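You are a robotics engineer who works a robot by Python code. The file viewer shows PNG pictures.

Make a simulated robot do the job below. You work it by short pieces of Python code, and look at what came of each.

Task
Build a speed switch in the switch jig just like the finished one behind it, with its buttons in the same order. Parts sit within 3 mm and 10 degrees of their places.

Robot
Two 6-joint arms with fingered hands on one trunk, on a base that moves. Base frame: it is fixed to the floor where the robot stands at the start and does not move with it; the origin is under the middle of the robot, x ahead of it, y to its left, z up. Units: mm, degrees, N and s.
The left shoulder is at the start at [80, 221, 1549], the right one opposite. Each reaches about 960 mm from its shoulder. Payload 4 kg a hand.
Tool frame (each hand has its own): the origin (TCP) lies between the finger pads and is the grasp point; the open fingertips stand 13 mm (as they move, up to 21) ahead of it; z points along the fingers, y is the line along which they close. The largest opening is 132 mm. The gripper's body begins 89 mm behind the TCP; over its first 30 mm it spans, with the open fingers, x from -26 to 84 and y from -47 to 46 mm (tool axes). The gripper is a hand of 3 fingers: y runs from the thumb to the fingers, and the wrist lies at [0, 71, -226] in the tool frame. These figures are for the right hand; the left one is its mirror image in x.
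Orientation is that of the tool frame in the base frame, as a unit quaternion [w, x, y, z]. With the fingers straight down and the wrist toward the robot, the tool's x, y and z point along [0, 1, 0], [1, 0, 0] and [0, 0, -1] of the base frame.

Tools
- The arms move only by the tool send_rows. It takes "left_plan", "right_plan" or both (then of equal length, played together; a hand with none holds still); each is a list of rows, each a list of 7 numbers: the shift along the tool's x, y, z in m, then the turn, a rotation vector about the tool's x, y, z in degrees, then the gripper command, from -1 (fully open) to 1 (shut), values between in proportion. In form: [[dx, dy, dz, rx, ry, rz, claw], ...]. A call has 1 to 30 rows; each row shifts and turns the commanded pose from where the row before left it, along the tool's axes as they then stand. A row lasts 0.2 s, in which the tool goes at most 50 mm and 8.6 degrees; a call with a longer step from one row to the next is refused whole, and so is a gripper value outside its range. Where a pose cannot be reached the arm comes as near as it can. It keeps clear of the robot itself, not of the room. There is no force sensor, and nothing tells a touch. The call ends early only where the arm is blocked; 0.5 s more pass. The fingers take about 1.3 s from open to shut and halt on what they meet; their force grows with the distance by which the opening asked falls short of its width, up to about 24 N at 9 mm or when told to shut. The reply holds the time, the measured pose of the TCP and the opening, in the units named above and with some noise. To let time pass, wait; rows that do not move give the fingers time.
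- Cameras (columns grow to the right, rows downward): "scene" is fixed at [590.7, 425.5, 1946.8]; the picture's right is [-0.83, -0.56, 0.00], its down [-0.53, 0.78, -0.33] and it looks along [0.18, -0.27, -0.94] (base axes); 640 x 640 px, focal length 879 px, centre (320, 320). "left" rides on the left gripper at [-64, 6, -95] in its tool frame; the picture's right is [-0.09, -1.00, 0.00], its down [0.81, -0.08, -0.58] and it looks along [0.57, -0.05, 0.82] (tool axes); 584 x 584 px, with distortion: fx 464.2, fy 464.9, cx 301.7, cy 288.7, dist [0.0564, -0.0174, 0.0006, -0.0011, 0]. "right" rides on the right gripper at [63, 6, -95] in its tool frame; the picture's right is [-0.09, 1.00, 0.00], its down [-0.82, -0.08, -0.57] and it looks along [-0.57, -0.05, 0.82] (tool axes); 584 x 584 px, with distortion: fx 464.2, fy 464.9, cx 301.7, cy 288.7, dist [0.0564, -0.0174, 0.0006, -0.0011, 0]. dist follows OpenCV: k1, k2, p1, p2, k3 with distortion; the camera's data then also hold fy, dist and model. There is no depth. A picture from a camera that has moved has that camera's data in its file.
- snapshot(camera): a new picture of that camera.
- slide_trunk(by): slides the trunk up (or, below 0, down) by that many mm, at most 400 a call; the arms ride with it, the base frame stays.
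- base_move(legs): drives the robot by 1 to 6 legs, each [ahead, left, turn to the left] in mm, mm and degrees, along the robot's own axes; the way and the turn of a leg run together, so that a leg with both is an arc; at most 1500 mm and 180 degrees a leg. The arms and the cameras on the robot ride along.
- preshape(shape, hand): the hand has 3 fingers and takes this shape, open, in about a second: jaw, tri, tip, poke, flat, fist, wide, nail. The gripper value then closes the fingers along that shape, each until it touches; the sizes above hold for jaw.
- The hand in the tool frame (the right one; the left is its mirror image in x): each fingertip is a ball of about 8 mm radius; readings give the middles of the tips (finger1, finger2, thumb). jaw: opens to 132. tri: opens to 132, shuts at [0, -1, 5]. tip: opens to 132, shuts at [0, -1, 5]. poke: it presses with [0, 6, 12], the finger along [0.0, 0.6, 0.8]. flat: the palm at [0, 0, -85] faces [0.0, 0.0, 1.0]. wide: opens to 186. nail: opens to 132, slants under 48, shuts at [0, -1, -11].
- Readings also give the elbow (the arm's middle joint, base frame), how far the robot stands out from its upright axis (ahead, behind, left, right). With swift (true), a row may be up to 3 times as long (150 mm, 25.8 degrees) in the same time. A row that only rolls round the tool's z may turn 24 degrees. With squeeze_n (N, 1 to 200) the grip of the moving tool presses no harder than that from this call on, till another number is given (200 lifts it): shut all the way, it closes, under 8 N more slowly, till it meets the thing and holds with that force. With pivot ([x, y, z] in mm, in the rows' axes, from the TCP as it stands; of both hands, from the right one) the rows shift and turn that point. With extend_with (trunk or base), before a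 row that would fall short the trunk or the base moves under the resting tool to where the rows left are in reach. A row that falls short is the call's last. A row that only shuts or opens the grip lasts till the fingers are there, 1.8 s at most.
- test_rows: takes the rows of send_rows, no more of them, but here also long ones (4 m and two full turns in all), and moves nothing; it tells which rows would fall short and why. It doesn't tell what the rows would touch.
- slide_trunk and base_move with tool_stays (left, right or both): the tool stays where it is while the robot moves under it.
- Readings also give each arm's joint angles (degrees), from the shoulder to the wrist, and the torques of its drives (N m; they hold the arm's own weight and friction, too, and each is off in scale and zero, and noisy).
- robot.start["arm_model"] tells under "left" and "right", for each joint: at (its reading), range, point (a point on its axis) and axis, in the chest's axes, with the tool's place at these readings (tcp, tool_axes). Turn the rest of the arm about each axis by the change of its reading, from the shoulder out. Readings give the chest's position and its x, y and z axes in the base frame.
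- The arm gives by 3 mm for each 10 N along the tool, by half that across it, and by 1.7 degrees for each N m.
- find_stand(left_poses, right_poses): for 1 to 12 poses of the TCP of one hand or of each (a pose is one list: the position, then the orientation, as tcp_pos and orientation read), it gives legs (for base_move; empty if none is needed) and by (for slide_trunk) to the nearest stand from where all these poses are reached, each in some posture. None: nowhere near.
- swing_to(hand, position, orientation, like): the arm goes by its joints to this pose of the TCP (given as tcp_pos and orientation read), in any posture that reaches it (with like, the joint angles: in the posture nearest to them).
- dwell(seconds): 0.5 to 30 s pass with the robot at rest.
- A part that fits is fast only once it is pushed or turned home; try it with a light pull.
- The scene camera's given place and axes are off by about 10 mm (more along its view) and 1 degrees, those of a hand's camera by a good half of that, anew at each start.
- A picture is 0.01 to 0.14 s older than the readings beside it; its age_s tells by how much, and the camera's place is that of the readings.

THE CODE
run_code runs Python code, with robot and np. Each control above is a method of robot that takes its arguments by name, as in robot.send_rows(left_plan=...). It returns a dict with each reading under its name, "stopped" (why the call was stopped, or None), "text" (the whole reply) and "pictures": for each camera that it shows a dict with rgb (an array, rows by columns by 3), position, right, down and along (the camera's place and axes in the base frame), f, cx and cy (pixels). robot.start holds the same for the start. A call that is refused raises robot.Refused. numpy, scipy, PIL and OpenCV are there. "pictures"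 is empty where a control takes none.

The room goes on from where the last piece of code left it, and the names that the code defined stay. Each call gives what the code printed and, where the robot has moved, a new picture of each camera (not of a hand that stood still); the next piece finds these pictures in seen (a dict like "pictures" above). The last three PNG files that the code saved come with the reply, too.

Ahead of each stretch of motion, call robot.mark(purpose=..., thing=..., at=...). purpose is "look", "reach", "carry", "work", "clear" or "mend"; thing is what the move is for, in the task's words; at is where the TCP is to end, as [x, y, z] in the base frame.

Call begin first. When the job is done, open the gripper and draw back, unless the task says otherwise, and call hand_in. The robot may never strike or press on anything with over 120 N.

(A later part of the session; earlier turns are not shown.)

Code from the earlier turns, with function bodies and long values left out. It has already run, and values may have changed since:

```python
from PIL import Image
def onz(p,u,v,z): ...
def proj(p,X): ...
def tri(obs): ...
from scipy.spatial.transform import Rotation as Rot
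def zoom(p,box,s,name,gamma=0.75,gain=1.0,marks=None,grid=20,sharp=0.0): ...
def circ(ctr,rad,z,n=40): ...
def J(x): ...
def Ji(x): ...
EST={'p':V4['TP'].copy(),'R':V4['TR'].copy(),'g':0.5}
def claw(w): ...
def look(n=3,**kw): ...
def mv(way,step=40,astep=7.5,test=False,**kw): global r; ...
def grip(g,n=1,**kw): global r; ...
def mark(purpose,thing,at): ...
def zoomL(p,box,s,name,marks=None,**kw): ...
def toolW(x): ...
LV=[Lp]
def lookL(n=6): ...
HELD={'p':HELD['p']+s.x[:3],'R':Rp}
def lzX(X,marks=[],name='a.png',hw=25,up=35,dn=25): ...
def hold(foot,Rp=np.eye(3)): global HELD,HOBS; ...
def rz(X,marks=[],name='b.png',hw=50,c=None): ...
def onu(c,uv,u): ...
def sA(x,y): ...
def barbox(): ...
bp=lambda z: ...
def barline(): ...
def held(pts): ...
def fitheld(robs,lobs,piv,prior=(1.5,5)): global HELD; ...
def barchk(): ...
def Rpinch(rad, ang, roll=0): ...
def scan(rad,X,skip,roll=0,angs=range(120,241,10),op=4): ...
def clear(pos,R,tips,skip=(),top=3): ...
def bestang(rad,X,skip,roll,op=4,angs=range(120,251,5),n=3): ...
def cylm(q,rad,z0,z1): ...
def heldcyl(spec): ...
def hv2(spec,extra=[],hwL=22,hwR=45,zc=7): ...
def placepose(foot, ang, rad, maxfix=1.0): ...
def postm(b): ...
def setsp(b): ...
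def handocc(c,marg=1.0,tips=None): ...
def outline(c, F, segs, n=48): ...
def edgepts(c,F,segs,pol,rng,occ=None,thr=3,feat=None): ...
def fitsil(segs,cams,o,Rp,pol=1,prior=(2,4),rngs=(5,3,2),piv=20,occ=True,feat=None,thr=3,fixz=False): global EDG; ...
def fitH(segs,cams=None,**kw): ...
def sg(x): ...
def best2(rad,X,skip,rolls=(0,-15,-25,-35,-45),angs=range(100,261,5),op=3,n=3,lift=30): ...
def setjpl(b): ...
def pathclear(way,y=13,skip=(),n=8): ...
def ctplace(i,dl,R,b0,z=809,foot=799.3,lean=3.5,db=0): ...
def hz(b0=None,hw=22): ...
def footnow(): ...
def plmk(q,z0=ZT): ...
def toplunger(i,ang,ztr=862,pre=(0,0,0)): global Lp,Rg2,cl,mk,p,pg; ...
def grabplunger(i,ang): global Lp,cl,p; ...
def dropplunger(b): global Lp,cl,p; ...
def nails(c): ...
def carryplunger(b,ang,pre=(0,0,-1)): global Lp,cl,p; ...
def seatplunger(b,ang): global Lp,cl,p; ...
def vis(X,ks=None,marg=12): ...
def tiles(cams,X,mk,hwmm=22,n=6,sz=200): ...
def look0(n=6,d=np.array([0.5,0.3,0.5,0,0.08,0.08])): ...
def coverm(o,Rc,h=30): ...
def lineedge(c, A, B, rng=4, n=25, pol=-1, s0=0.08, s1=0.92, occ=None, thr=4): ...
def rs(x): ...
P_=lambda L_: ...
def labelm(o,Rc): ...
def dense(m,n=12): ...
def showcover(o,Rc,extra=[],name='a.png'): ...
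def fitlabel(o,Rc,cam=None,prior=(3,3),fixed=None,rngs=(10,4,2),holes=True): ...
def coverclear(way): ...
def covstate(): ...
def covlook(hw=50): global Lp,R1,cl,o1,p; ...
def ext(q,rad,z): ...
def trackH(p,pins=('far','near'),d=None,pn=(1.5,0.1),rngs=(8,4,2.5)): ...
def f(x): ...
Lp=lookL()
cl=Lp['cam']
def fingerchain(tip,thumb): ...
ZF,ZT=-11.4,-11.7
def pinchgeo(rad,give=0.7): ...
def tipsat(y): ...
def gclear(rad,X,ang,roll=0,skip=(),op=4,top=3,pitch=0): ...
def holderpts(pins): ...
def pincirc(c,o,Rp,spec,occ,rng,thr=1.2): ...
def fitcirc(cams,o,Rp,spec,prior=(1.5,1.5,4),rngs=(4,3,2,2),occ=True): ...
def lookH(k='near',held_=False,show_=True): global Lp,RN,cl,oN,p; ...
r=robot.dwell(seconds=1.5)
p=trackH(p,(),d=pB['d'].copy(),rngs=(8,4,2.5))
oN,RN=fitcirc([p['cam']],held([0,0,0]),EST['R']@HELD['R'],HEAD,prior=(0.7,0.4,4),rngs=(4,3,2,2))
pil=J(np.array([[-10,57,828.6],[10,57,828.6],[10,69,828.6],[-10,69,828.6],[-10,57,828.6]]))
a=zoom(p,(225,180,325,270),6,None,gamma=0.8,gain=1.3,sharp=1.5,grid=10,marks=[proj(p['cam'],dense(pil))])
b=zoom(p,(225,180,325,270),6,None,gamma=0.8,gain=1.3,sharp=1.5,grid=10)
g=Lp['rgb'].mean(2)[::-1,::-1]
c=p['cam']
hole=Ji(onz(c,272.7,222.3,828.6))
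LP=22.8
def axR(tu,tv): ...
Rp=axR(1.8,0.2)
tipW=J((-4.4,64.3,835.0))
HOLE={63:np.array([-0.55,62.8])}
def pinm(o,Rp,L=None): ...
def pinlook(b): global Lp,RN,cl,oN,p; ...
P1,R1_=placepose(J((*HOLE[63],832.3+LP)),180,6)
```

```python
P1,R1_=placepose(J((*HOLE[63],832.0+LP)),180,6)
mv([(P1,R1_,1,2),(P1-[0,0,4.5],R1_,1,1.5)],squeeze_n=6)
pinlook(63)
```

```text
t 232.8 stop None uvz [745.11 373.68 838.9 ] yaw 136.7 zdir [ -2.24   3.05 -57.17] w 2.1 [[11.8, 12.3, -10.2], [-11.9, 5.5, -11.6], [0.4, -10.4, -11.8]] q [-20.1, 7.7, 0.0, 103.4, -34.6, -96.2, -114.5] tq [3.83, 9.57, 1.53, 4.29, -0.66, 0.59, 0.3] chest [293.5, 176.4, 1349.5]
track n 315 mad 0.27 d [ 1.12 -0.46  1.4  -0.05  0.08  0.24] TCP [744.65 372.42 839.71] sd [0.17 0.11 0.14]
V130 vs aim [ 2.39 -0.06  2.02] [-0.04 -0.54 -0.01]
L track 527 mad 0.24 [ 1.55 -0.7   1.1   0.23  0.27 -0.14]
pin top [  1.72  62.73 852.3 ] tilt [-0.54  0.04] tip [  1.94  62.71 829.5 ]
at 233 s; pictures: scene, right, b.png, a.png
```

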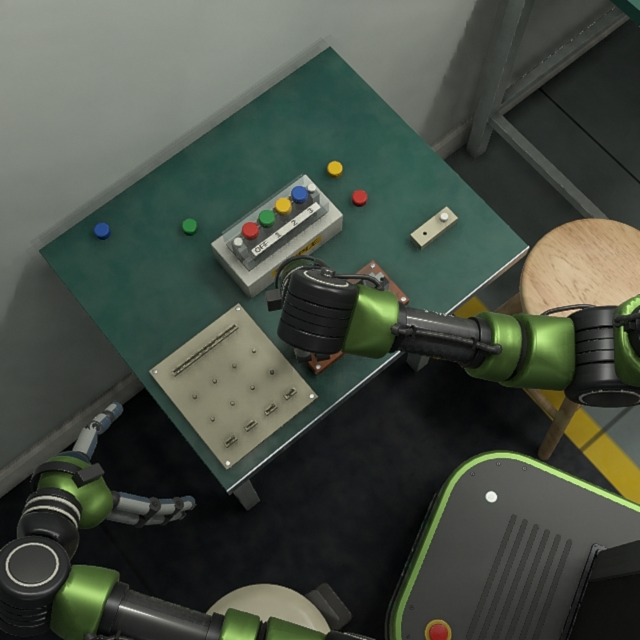

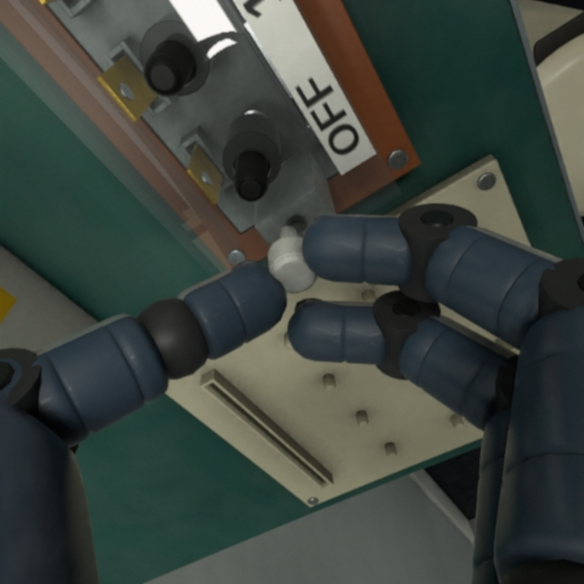

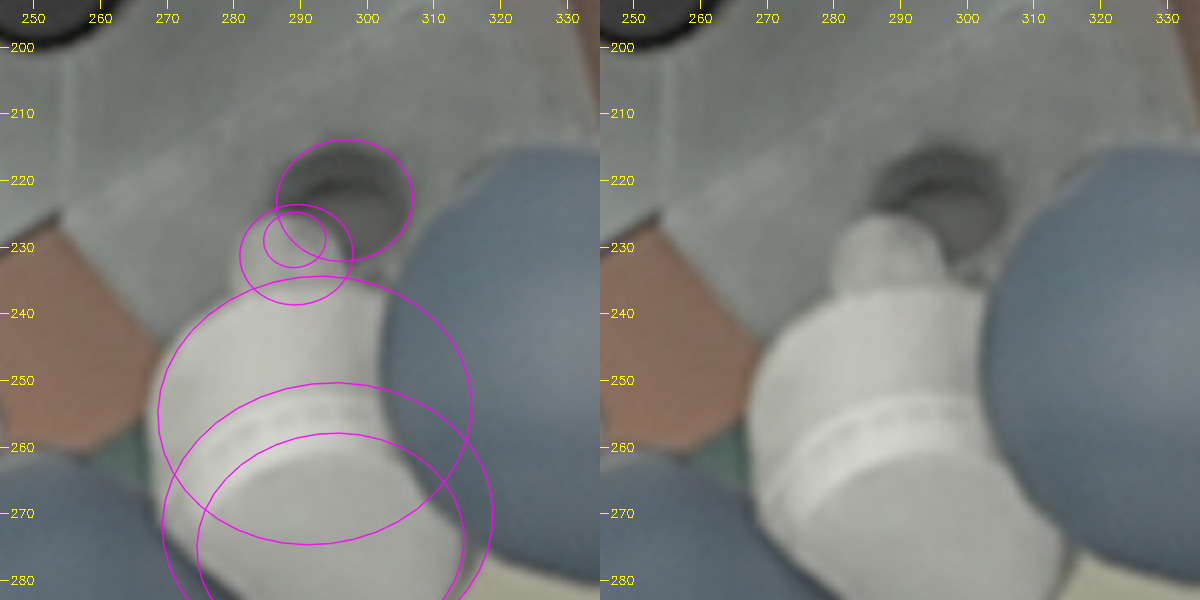

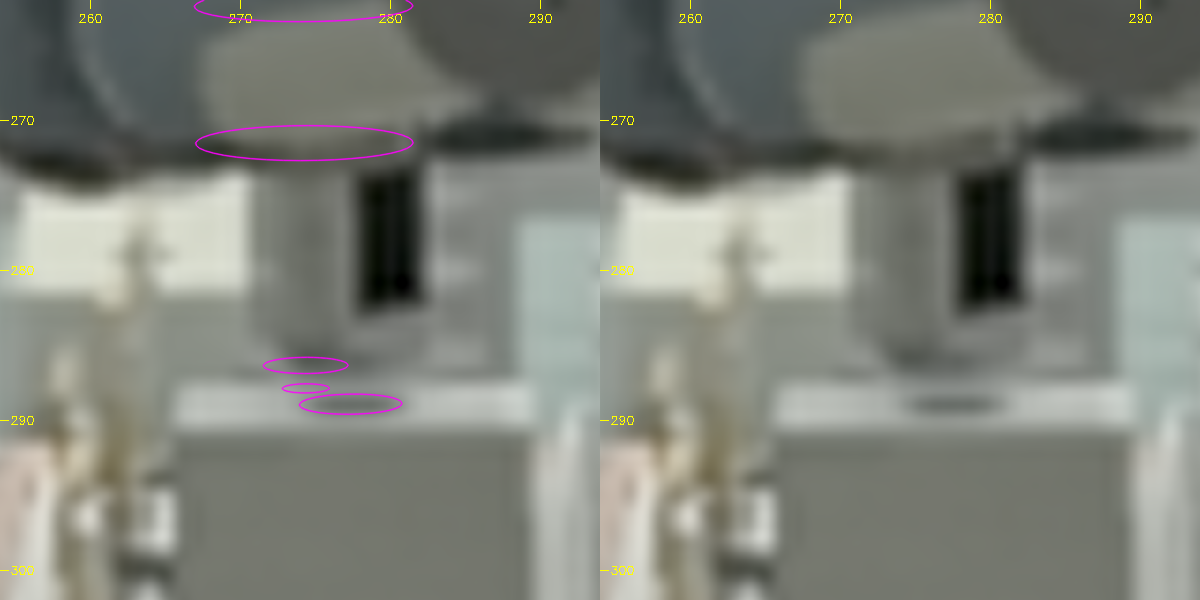

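```python
mark('mend','pin',EST['p']+[0,0,3.5])
mv([(EST['p']+[-0.8,0,3.5],EST['R'],1,2)],squeeze_n=6)
pinlook(63)
```

```text
t 233.7 stop None uvz [745.09 374.82 841.4 ] yaw 136.7 zdir [ -2.24   3.05 -57.17] w 2.1 [[11.8, 12.3, -10.2], [-11.9, 5.5, -11.6], [0.4, -10.4, -11.8]] q [-20.3, 7.7, 0.0, 103.7, -34.7, -96.5, -114.5] tq [2.92, 10.69, 1.55, 5.8, -0.9, 0.5, 0.18] chest [294.0, 176.3, 1349.4]
track n 317 mad 0.27 d [ 1.41 -0.4   1.13 -0.13  0.18  0.22] TCP [744.18 373.03 841.03] sd [0.17 0.11 0.14]
V131 vs aim [ 0.33  0.61 -2.18] [0.02 0.02 0.02]
L track 529 mad 0.23 [ 1.46 -0.8   1.06  0.24  0.22 -0.12]
pin top [  1.26  63.34 853.62] tilt [-0.52  0.02] tip [  1.47  63.33 830.82]
at 234 s; pictures: scene, b.png, a.png
```

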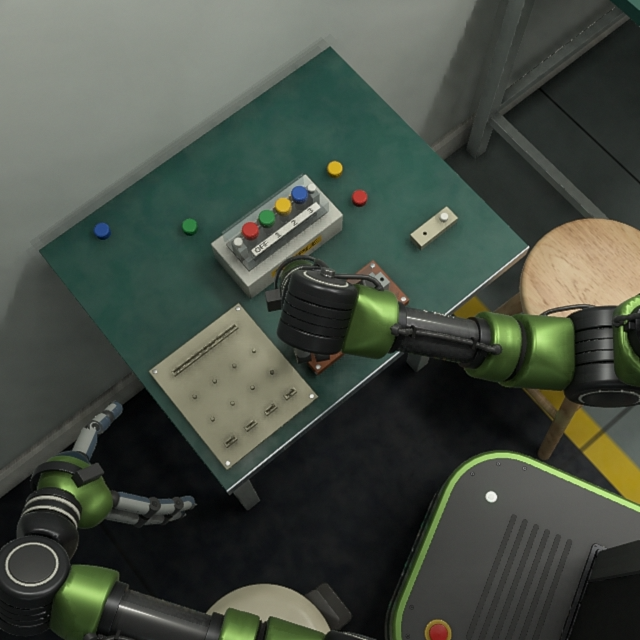

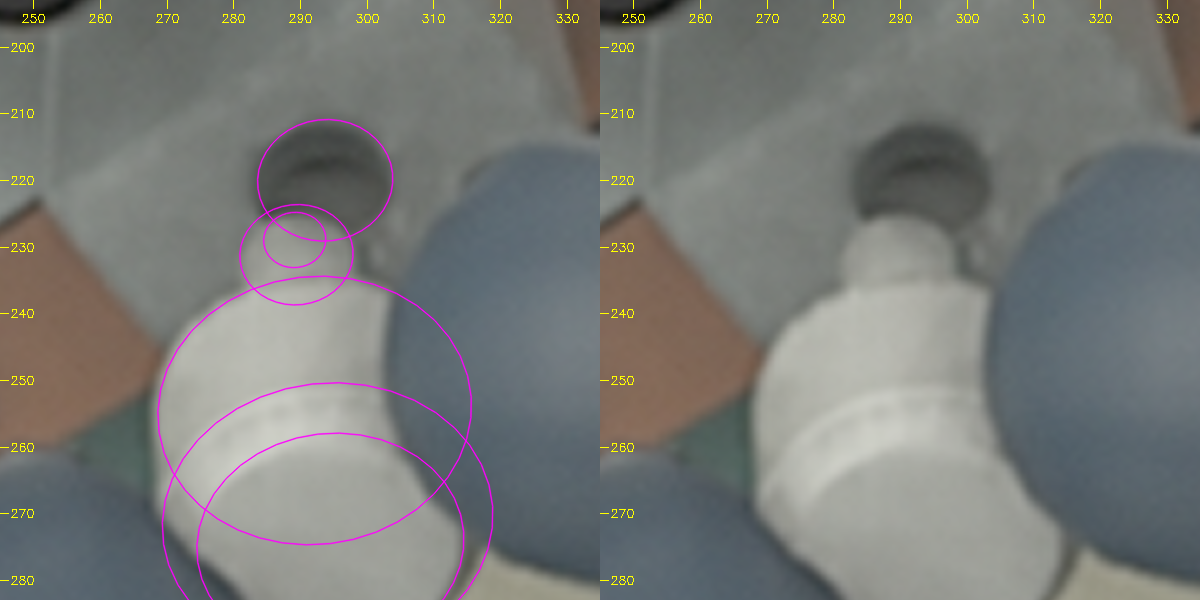

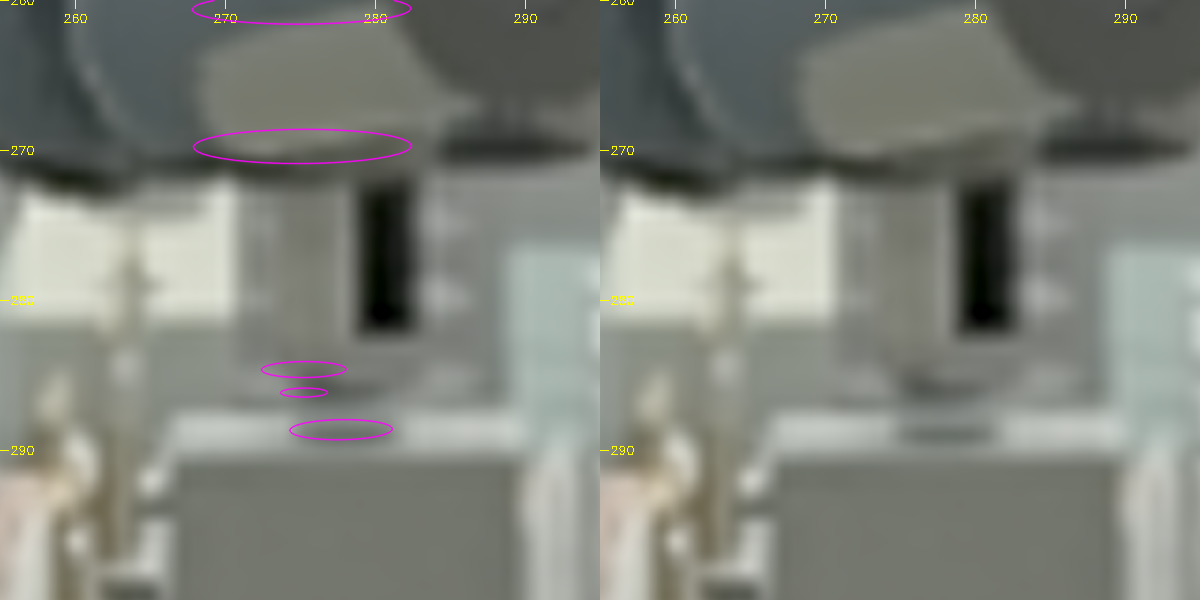

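```python
mark('carry','pin',EST['p']+[-1.9,-0.5,-9])
mv([(EST['p']+[-0.6,-0.15,0.8],EST['R'],1,2),(EST['p']+[-1.85,-0.5,0.8],EST['R'],1,2)],squeeze_n=6)
pinlook(63)
```

```text
t 234.5 stop None uvz [742.41 372.57 842.5 ] yaw 136.6 zdir [ -2.24   3.06 -57.17] w 2.1 [[11.8, 12.3, -10.2], [-11.9, 5.5, -11.6], [0.4, -10.4, -11.8]] q [-20.4, 7.4, 0.0, 104.3, -34.7, -96.8, -114.6] tq [2.94, 11.31, 1.52, 5.86, -0.78, 0.31, 0.23] chest [294.0, 176.3, 1349.4]
track n 327 mad 0.32 d [ 0.96  0.75  1.26 -0.11  0.04  0.24] TCP [742.46 372.04 842.4 ] sd [0.17 0.12 0.13]
V132 vs aim [ 0.13 -0.49  0.56] [ 0.06  0.06 -0.03]
L track 528 mad 0.23 [ 1.38 -0.7   1.11  0.22  0.25 -0.13]
pin top [ -0.46  62.35 854.98] tilt [-0.46 -0.04] tip [ -0.27  62.37 832.18]
at 234 s; pictures: scene, b.png, a.png
```

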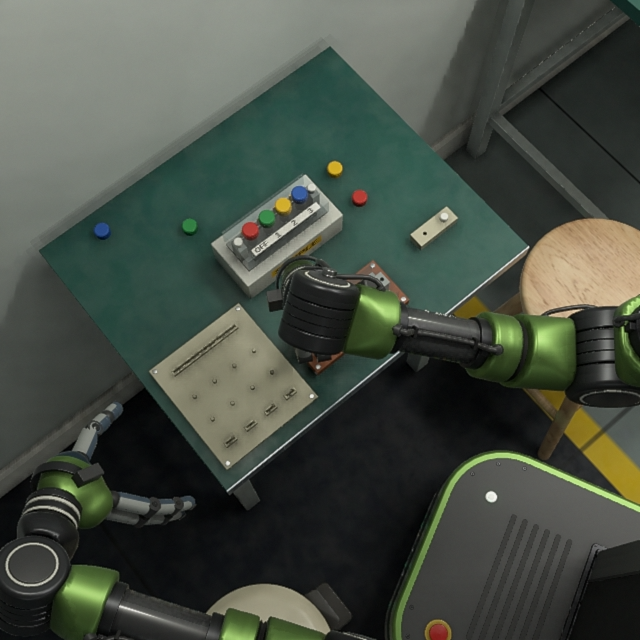

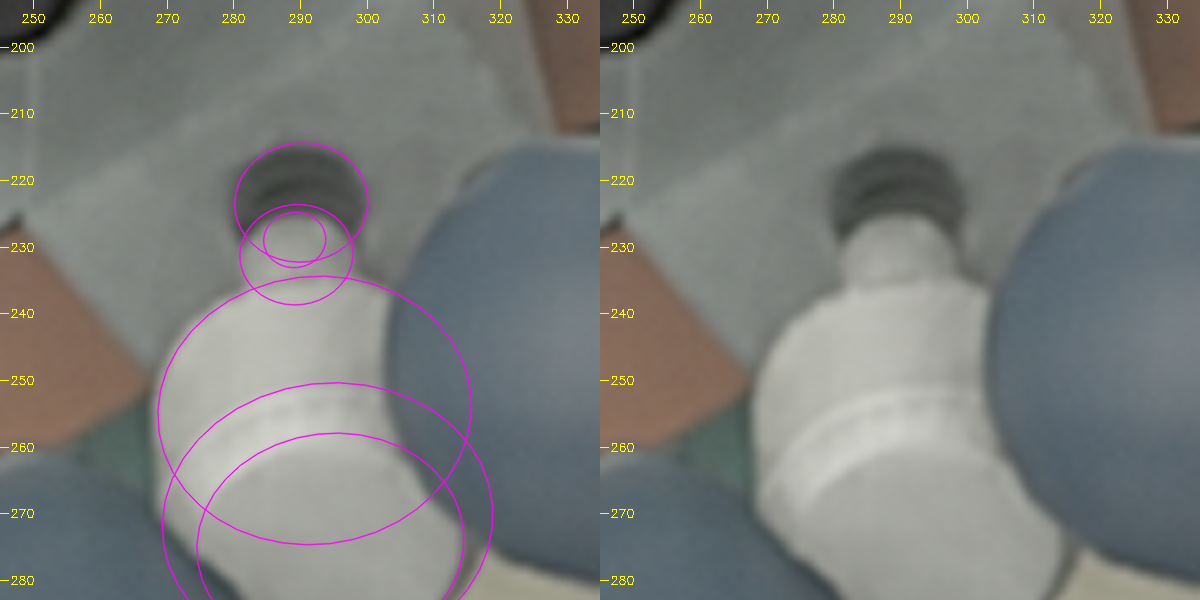

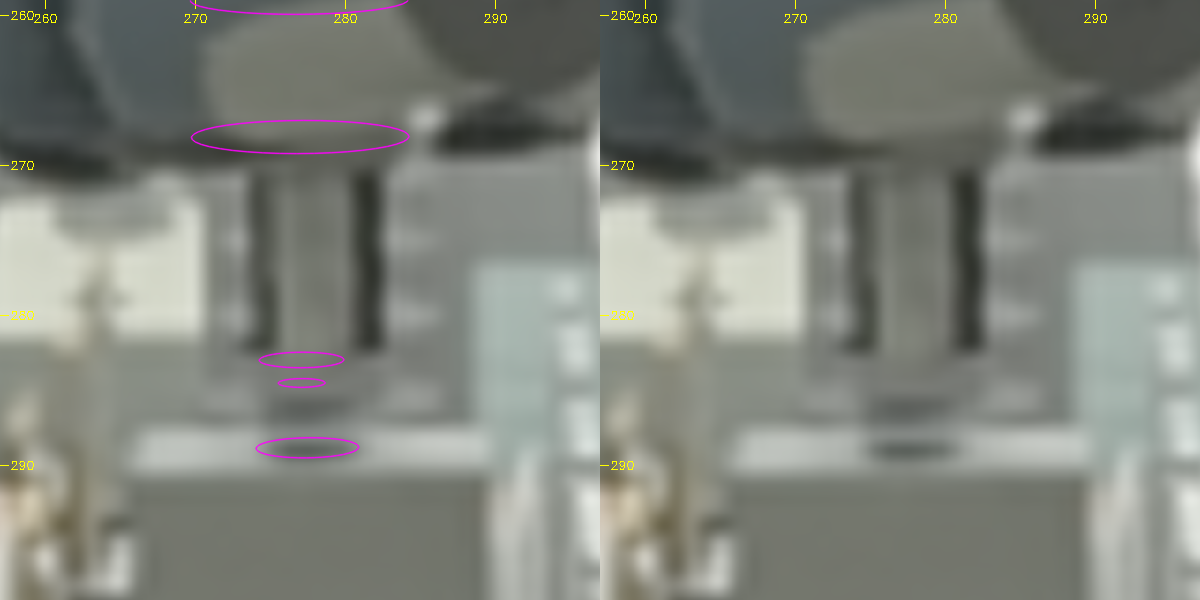

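```python
mv([(EST['p']+[-0.1,0.25,-4.0],EST['R'],1,1.4)],squeeze_n=6)
pinlook(63)
```

```text
t 235.2 stop None uvz [742.37 372.35 840.3 ] yaw 136.7 zdir [ -2.24   3.05 -57.17] w 2.1 [[11.8, 12.3, -10.2], [-11.9, 5.5, -11.6], [0.4, -10.4, -11.8]] q [-20.4, 7.3, 0.0, 104.0, -34.7, -96.4, -114.3] tq [3.0, 10.47, 1.69, 4.88, -0.67, 0.59, 0.07] chest [294.0, 176.3, 1349.4]
track n 314 mad 0.28 d [-0.19 -0.6   0.56 -0.13  0.16  0.26] TCP [741.7  372.06 840.29] sd [0.17 0.12 0.14]
V133 vs aim [-0.65 -0.23  1.89] [-0.04 -0.08  0.01]
L track 529 mad 0.22 [ 1.32 -0.7   1.15  0.22  0.26 -0.13]
pin top [ -1.22  62.39 852.87] tilt [-0.53  0.  ] tip [ -1.01  62.38 830.08]
at 235 s; pictures: scene, b.png, a.png
```

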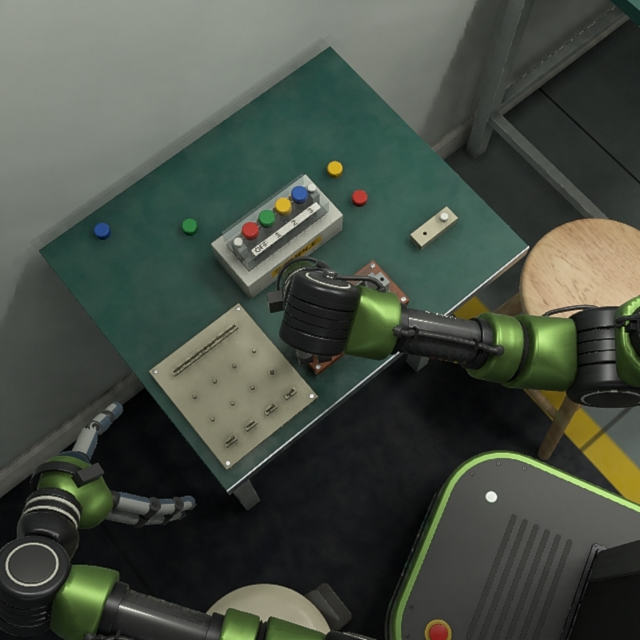

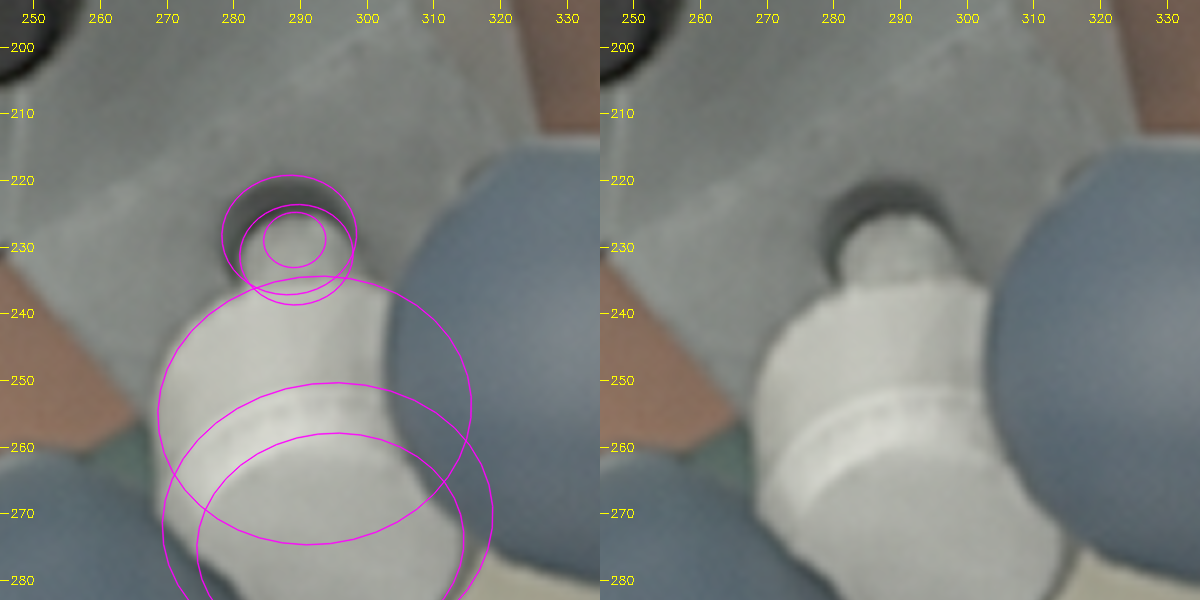

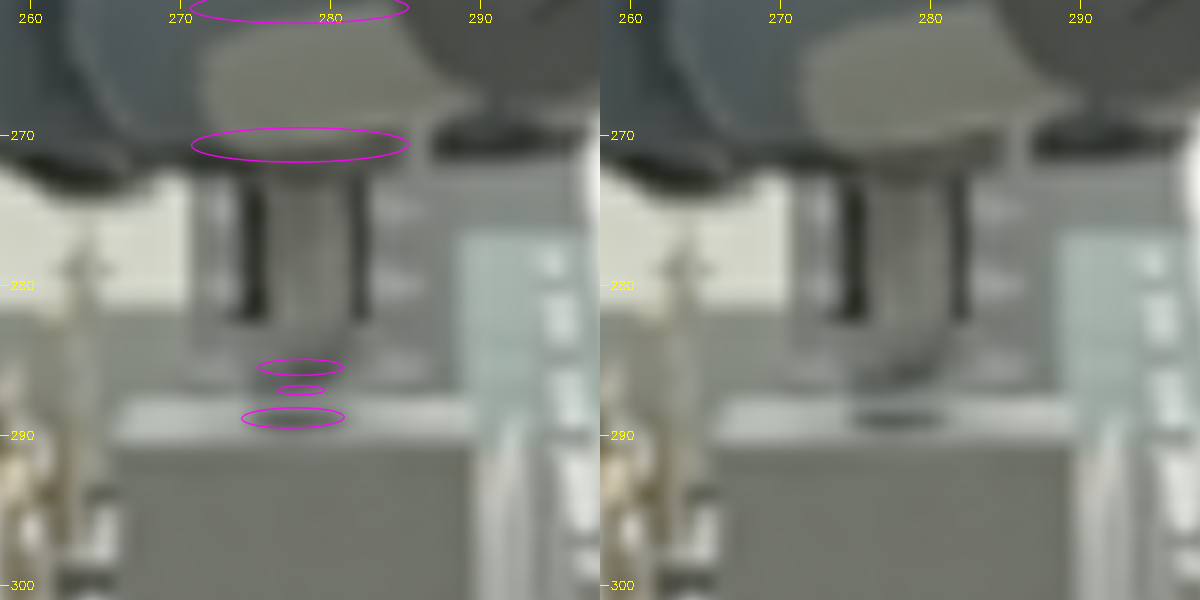

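```python
mv([(EST['p']+[0.4,0.3,-1.0],EST['R'],1,1.4),(EST['p']+[0.45,0.35,-6.0],EST['R'],1,1.7)],squeeze_n=6)
pinlook(63)
```

```text
t 236.3 stop None uvz [741.74 373.1  832.2 ] yaw 136.6 zdir [ -2.33   2.98 -57.18] w 2.4 [[11.8, 12.2, -10.6], [-11.9, 5.5, -11.6], [0.4, -10.4, -11.8]] q [-20.5, 7.2, 0.0, 102.8, -34.6, -95.5, -113.6] tq [3.74, 10.7, 1.69, 5.42, -0.64, 0.51, 0.24] chest [294.0, 176.3, 1349.4]
track n 295 mad 0.33 d [ 0.18  0.12 -0.24 -0.14  0.07  0.15] TCP [741.84 372.6  831.99] sd [0.17 0.12 0.13]
V134 vs aim [-0.32  0.19 -2.29] [-0.07  0.05 -0.02]
L track 526 mad 0.23 [ 1.51 -0.78  1.    0.23  0.23 -0.12]
pin top [ -1.08  62.94 844.59] tilt [-0.48  0.07] tip [ -0.89  62.91 821.79]
at 236 s; pictures: scene, right, b.png, a.png
```

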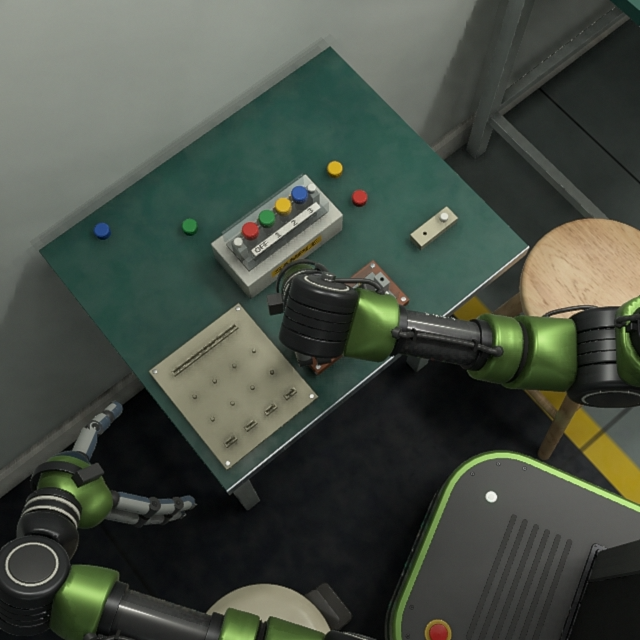

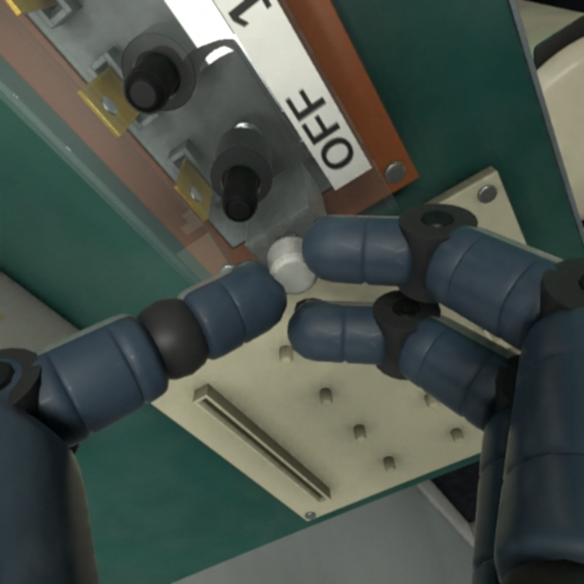

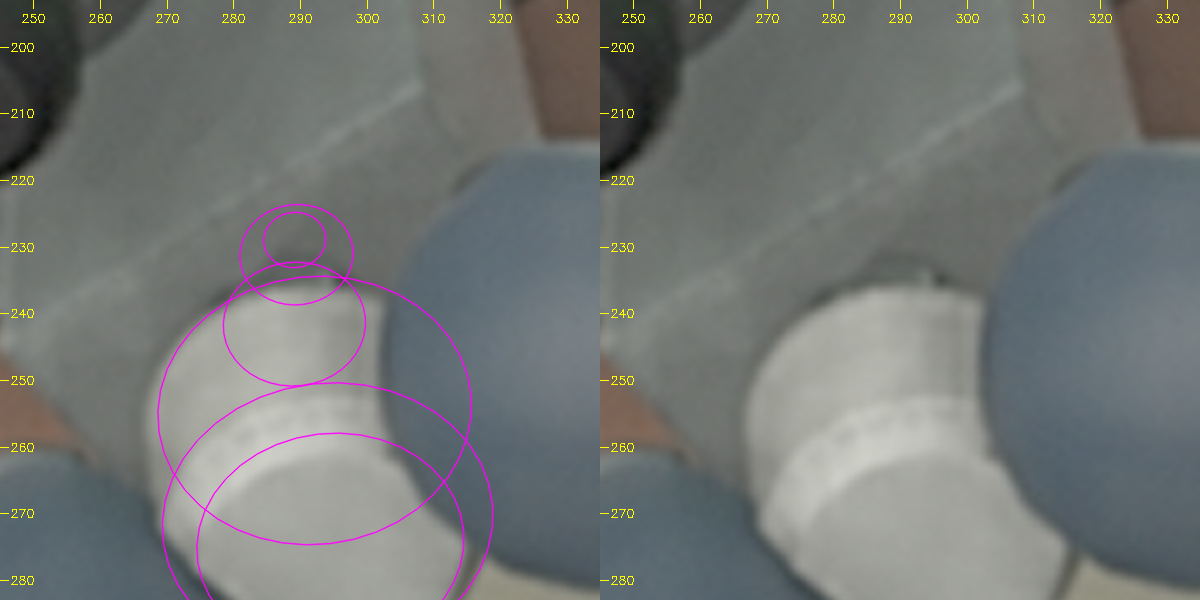

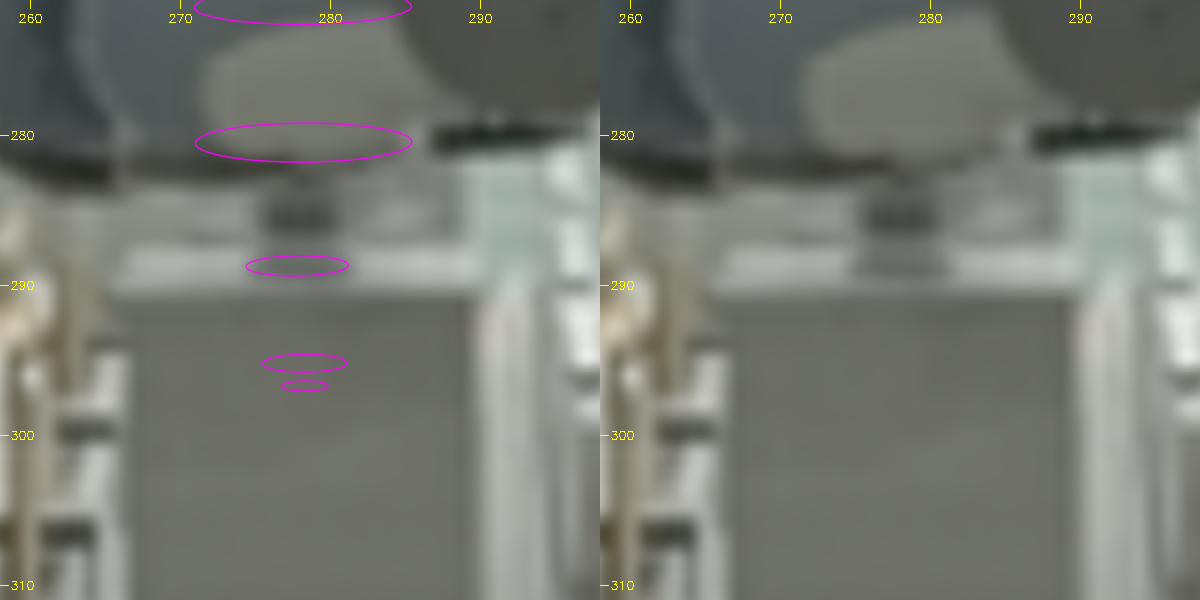

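```python
PT=np.array([0,-5.5,-2.5]); tpS=np.array([[12,4,ZF],[-12,4,ZF],[0,-8.4,-12]])
Rq=EST['R'].copy(); Xh=J((-0.55,62.8,845.2))
Pq=Xh+[0,0,3]-Rq@PT
print(Pq-EST['p'],clear(Pq-[0,0,8],Rq,tpS,top=3))
mark('clear','pin',EST['p']+[0,0,13])
grip(claw(15),squeeze_n=6)
mark('reach','pin',Pq)
mv([(EST['p']+[0,0,7],Rq,claw(15),7),(np.r_[(EST['p'][:2]+Pq[:2])/2,Pq[2]+1.5],Rq,claw(15),7),(Pq+[0,0,1.5],Rq,1,3),(Pq,Rq,1,1)],squeeze_n=200)
p=look(); Lp=lookL(); cl=Lp['cam']
print('press pt',Ji(toolW(PT)))
mk=pinm(Xh,np.eye(3))[:3]+[toolW(PT)[None]]
rz(Xh,mk,hw=70); lzX(Xh,mk,name='a.png',hw=25,up=25,dn=25)
```

```text
[-7.75 -3.01 14.05] [(8.3, 'jpls42'), (9.2, 'cover'), (11.6, 'pillarL')]
t 237.4 stop None uvz [741.66 372.66 832.  ] yaw 136.6 zdir [ -2.24   3.06 -57.17] w 15.3 [[12.2, 15.6, -10.3], [-12.2, 15.6, -10.9], [0.7, -17.5, -11.5]] q [-20.4, 7.1, 0.0, 102.9, -34.6, -95.4, -113.6] tq [3.19, 11.44, 1.89, 5.99, -0.71, 0.37, 0.11] chest [294.0, 176.3, 1349.4]
t 239.4 stop None uvz [733.49 368.9  846.9 ] yaw 136.6 zdir [ -2.24   3.06 -57.17] w 0.0 [[11.7, 1.6, -13.4], [-11.9, 2.2, -12.8], [-0.2, -1.4, -15.7]] q [-20.9, 6.5, 0.0, 106.0, -34.9, -97.8, -114.7] tq [3.19, 11.38, 2.3, 5.03, -0.71, 0.5, 0.25] chest [294.0, 176.3, 1349.4]
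track n 348 mad 0.36 d [ 0.02 -0.23  1.08 -0.14  0.07  0.19] TCP [734.09 369.06 846.29] sd [0.2  0.15 0.17]
V135 vs aim [ 0.   -0.53  0.24] [ 0.06 -0.01 -0.01]
L track 527 mad 0.23 [ 1.3  -0.75  1.21  0.23  0.25 -0.13]
press pt [ -0.55  62.27 848.44]
at 245 s; pictures: scene, right, b.png, a.png
```

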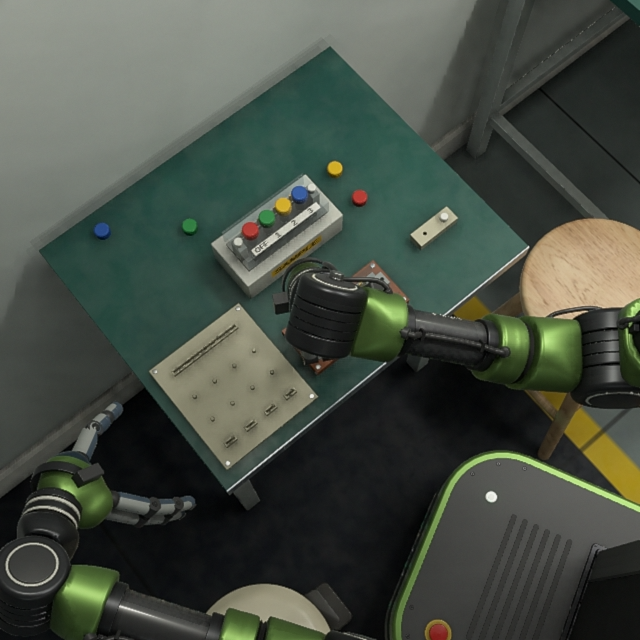

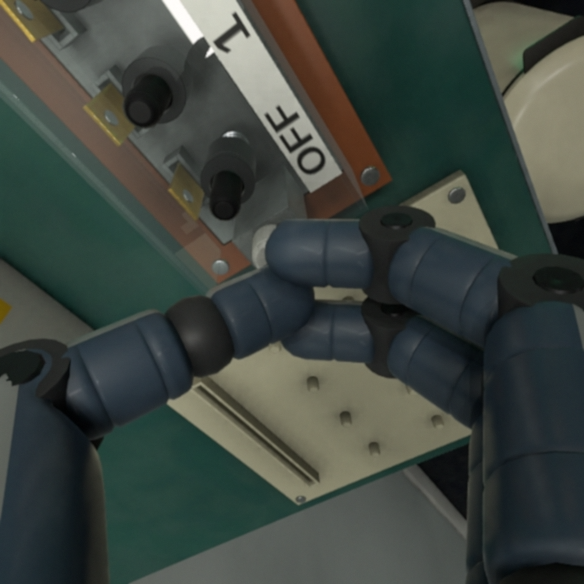

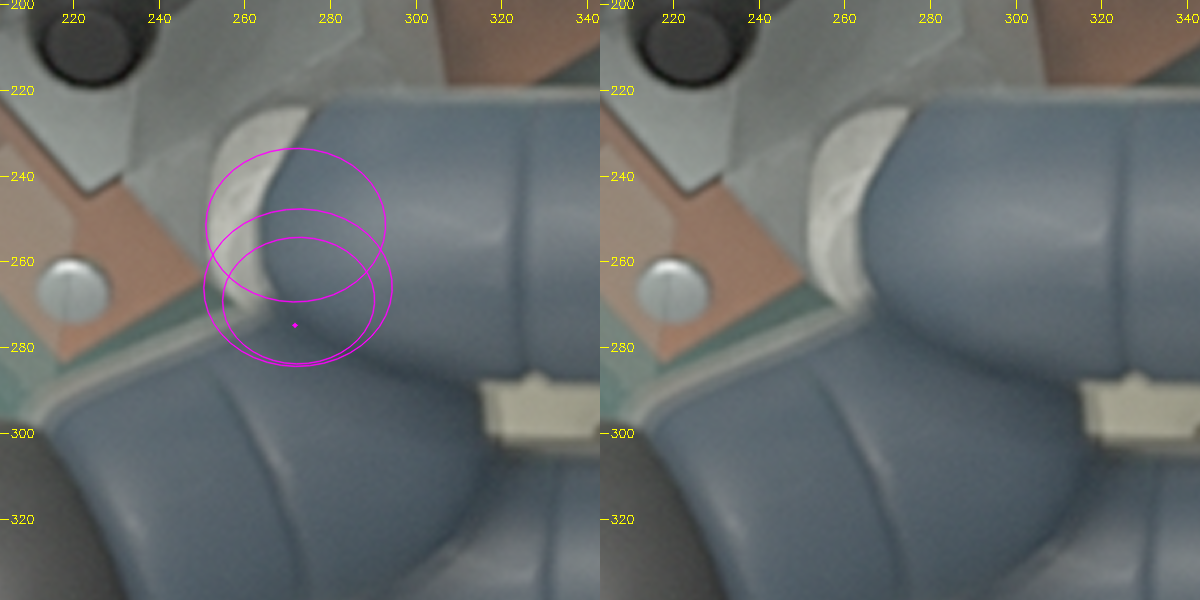

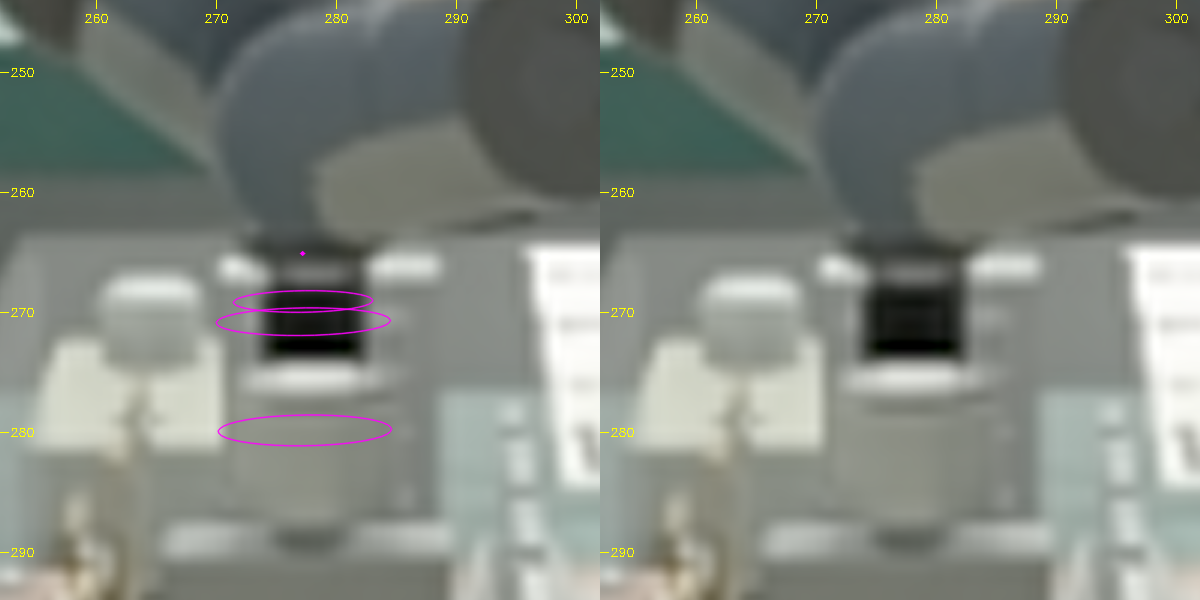

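```python
PT=np.array([0,1.0,-6.6]); Xh=J((-0.7,62.8,839.9)); Rq=EST['R'].copy()
Pq=Xh-Rq@PT; print(Pq-EST['p'],clear(Pq-[0,0,2],Rq,np.array(r['right_fingertips']),top=3))
mark('work','pin',Pq)
mv([(Pq+[0,0,4],Rq,1,6),(Pq+[0,0,-1],Rq,1,2.5),(Pq+[0,0,-4],Rq,1,1.5)])
p=look(); Lp=lookL(); cl=Lp['cam']
print('press pt',Ji(toolW(PT)))
mk=pinm(Xh,np.eye(3))[:3]+[toolW(PT)[None]]
rz(Xh,mk,hw=70); lzX(Xh,mk,name='a.png',hw=25,up=25,dn=25)
```

```text
[  5.46  -2.19 -13.03] [(0.4, 'jpls42'), (5.1, 'cover'), (7.5, 'pillarL')]
t 247.5 stop None uvz [741.56 366.27 833.6 ] yaw 136.6 zdir [ -2.24   3.06 -57.17] w 0.0 [[12.0, 1.9, -11.6], [-12.4, 1.2, -12.6], [0.0, -1.8, -16.4]] q [-20.0, 6.4, 0.0, 104.0, -34.6, -95.4, -114.1] tq [2.23, 6.84, 1.67, 3.0, 0.35, -0.45, 0.08] chest [293.6, 176.0, 1349.5]
track n 276 mad 0.27 d [ 1.58  0.27  1.03 -0.15  0.12  0.17] TCP [741.09 366.62 833.8 ] sd [0.17 0.13 0.15]
V136 vs aim [ 1.55 -0.25  4.54] [ 0.09 -0.14 -0.01]
L track 526 mad 0.26 [ 1.3  -0.78  1.11  0.22  0.25 -0.12]
press pt [  0.83  62.53 840.44]
at 253 s; pictures: scene, right, b.png, a.png
```

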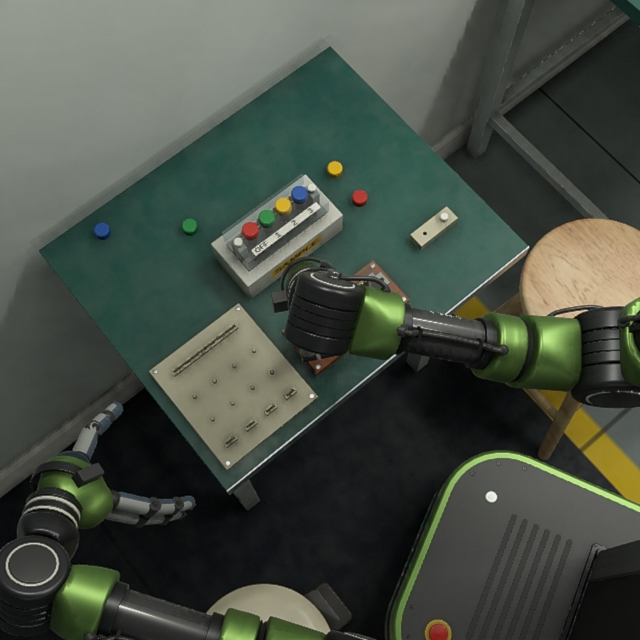

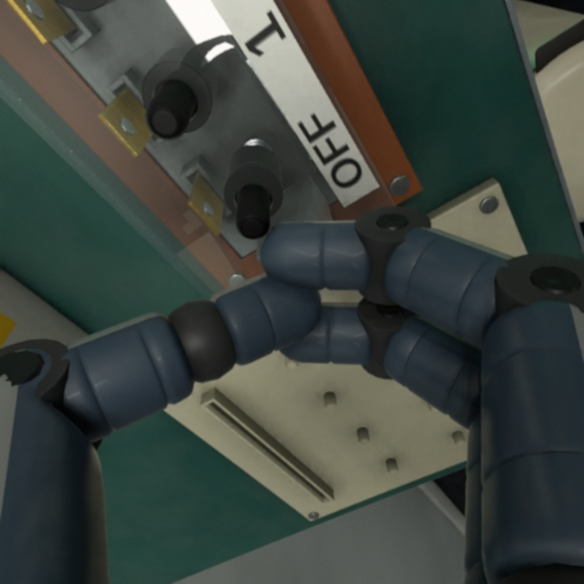

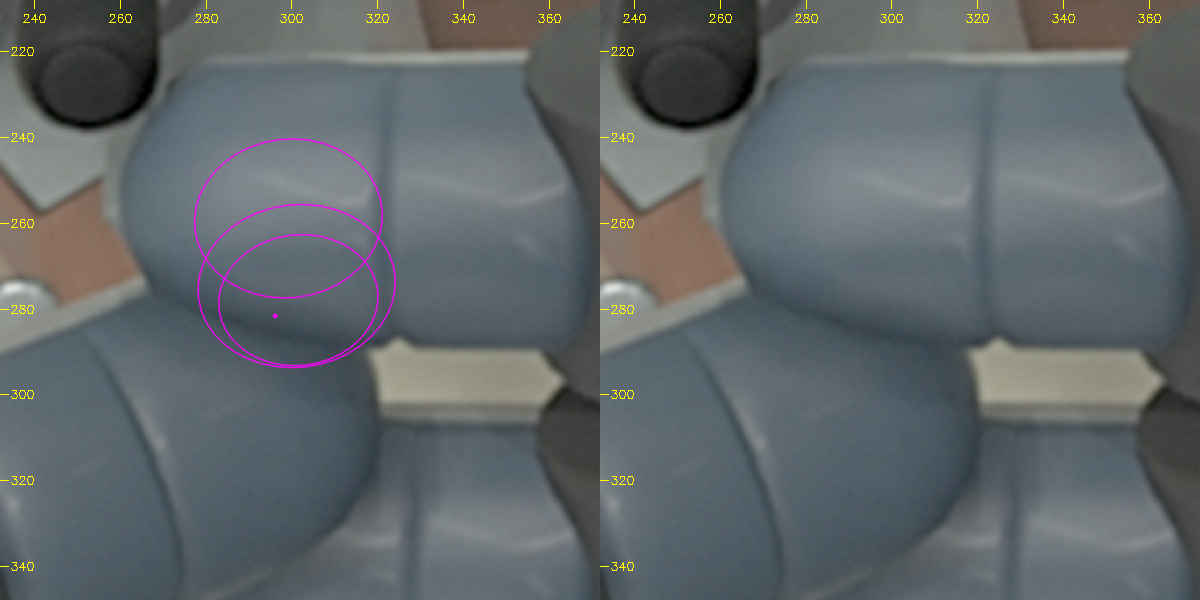

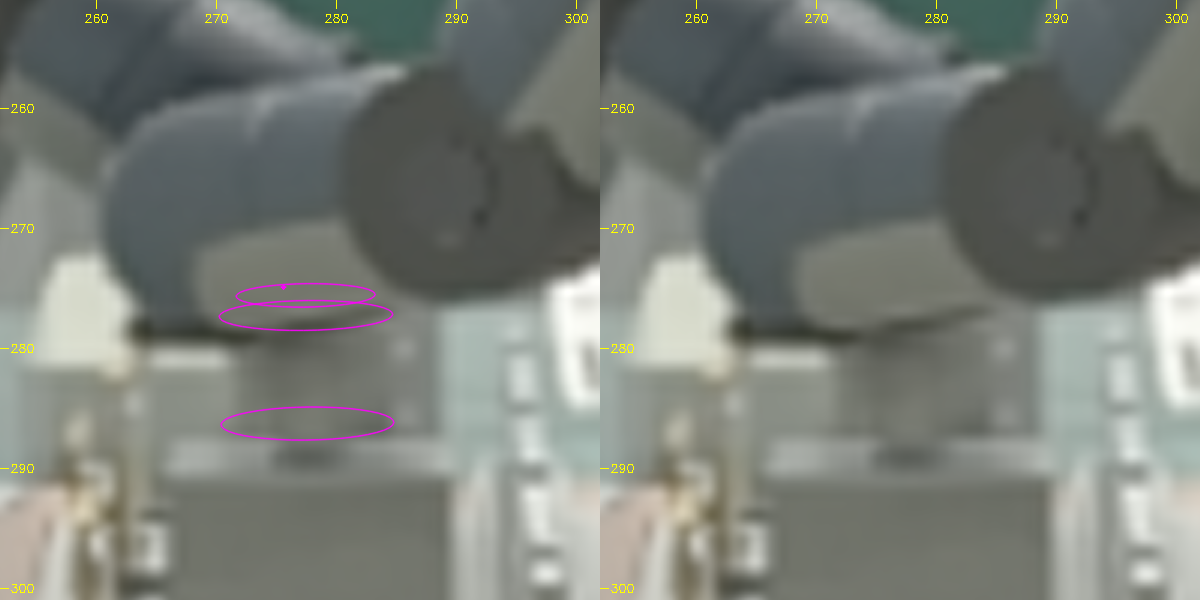

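```python
qa,qb=LV[-2],LV[-1]
a=zoomL(qa,(262,268,294,296),14,None,grid=5,gamma=0.8,gain=1.6); b=zoomL(qb,(262,268,294,296),14,None,grid=5,gamma=0.8,gain=1.6); c_=zoomL(qb,(76,224,108,252),14,None,grid=5,gamma=0.8,gain=1.2)
Image.fromarray(np.hstack([a,b,c_])).save('a.png')
for q in (qa,qb):
    g=q['rgb'].mean(2)[::-1,::-1]; print(g[272:293,273:275].mean(1).round(), g[272:293,281:283].mean(1).round(),583-proj(q['cam'],J((0,69,828.6))))
g=qb['rgb'].mean(2)[::-1,::-1]; print(np.arange(226,250)); print(g[226:250,86:89].mean(1).round()); print(g[226:250,95:98].mean(1).round()); print(g[226:250,102:105].mean(1).round())
Xs=np.array([890,368,866.]); print(np.linalg.norm(proj(cl,Xs+[0,0,1])-proj(cl,Xs)),583-proj(cl,Xs),cl['position'])
```

```text
[ 60.  57.  75. 140. 151. 107.  98. 100.  98.  97.  98.  98.  96.  92.  90.  84. 100.  95.  90.  76.  68.] [ 15.  12.  56. 151. 144.  88.  80.  88.  85.  84.  85.  85.  84.  82.  82.  78.  88.  89.  89.  74.  67.] [276.67 290.28]
[73. 71. 69. 69. 66. 64. 58. 32. 50. 60. 60. 65. 66. 69. 71. 69. 99. 96. 87. 79. 65.] [59. 68. 69. 68. 71. 50. 53. 63. 62. 62. 64. 67. 67. 66. 61. 60. 85. 78. 77. 74. 62.] [276.61 290.44]
[226 227 228 229 230 231 232 233 234 235 236 237 238 239 240 241 242 243 244 245 246 247 248 249]
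[ 92.  98.  99. 111. 176. 222. 176. 124. 103. 103. 103. 103. 103. 103. 103. 101. 100. 123. 124. 107.  93.  74.  73.  73.]
[ 38.  37.  33.  54. 151. 236. 201. 137. 115. 117. 116. 114. 111. 107. 102.  97.  91.  98.  91.  97.  92.  74.  73.  73.]
[ 44.  42.  42.  42.  39.  35.  35.  32.  15.   4.   4.   4.   3.  14.  58.  83.  79.  62. 107. 134. 104.  94.  95.  94.]
1.2366198710118939 [ 91.9  245.57] [727.36 746.63 904.69]
at 253 s; pictures: a.png
```

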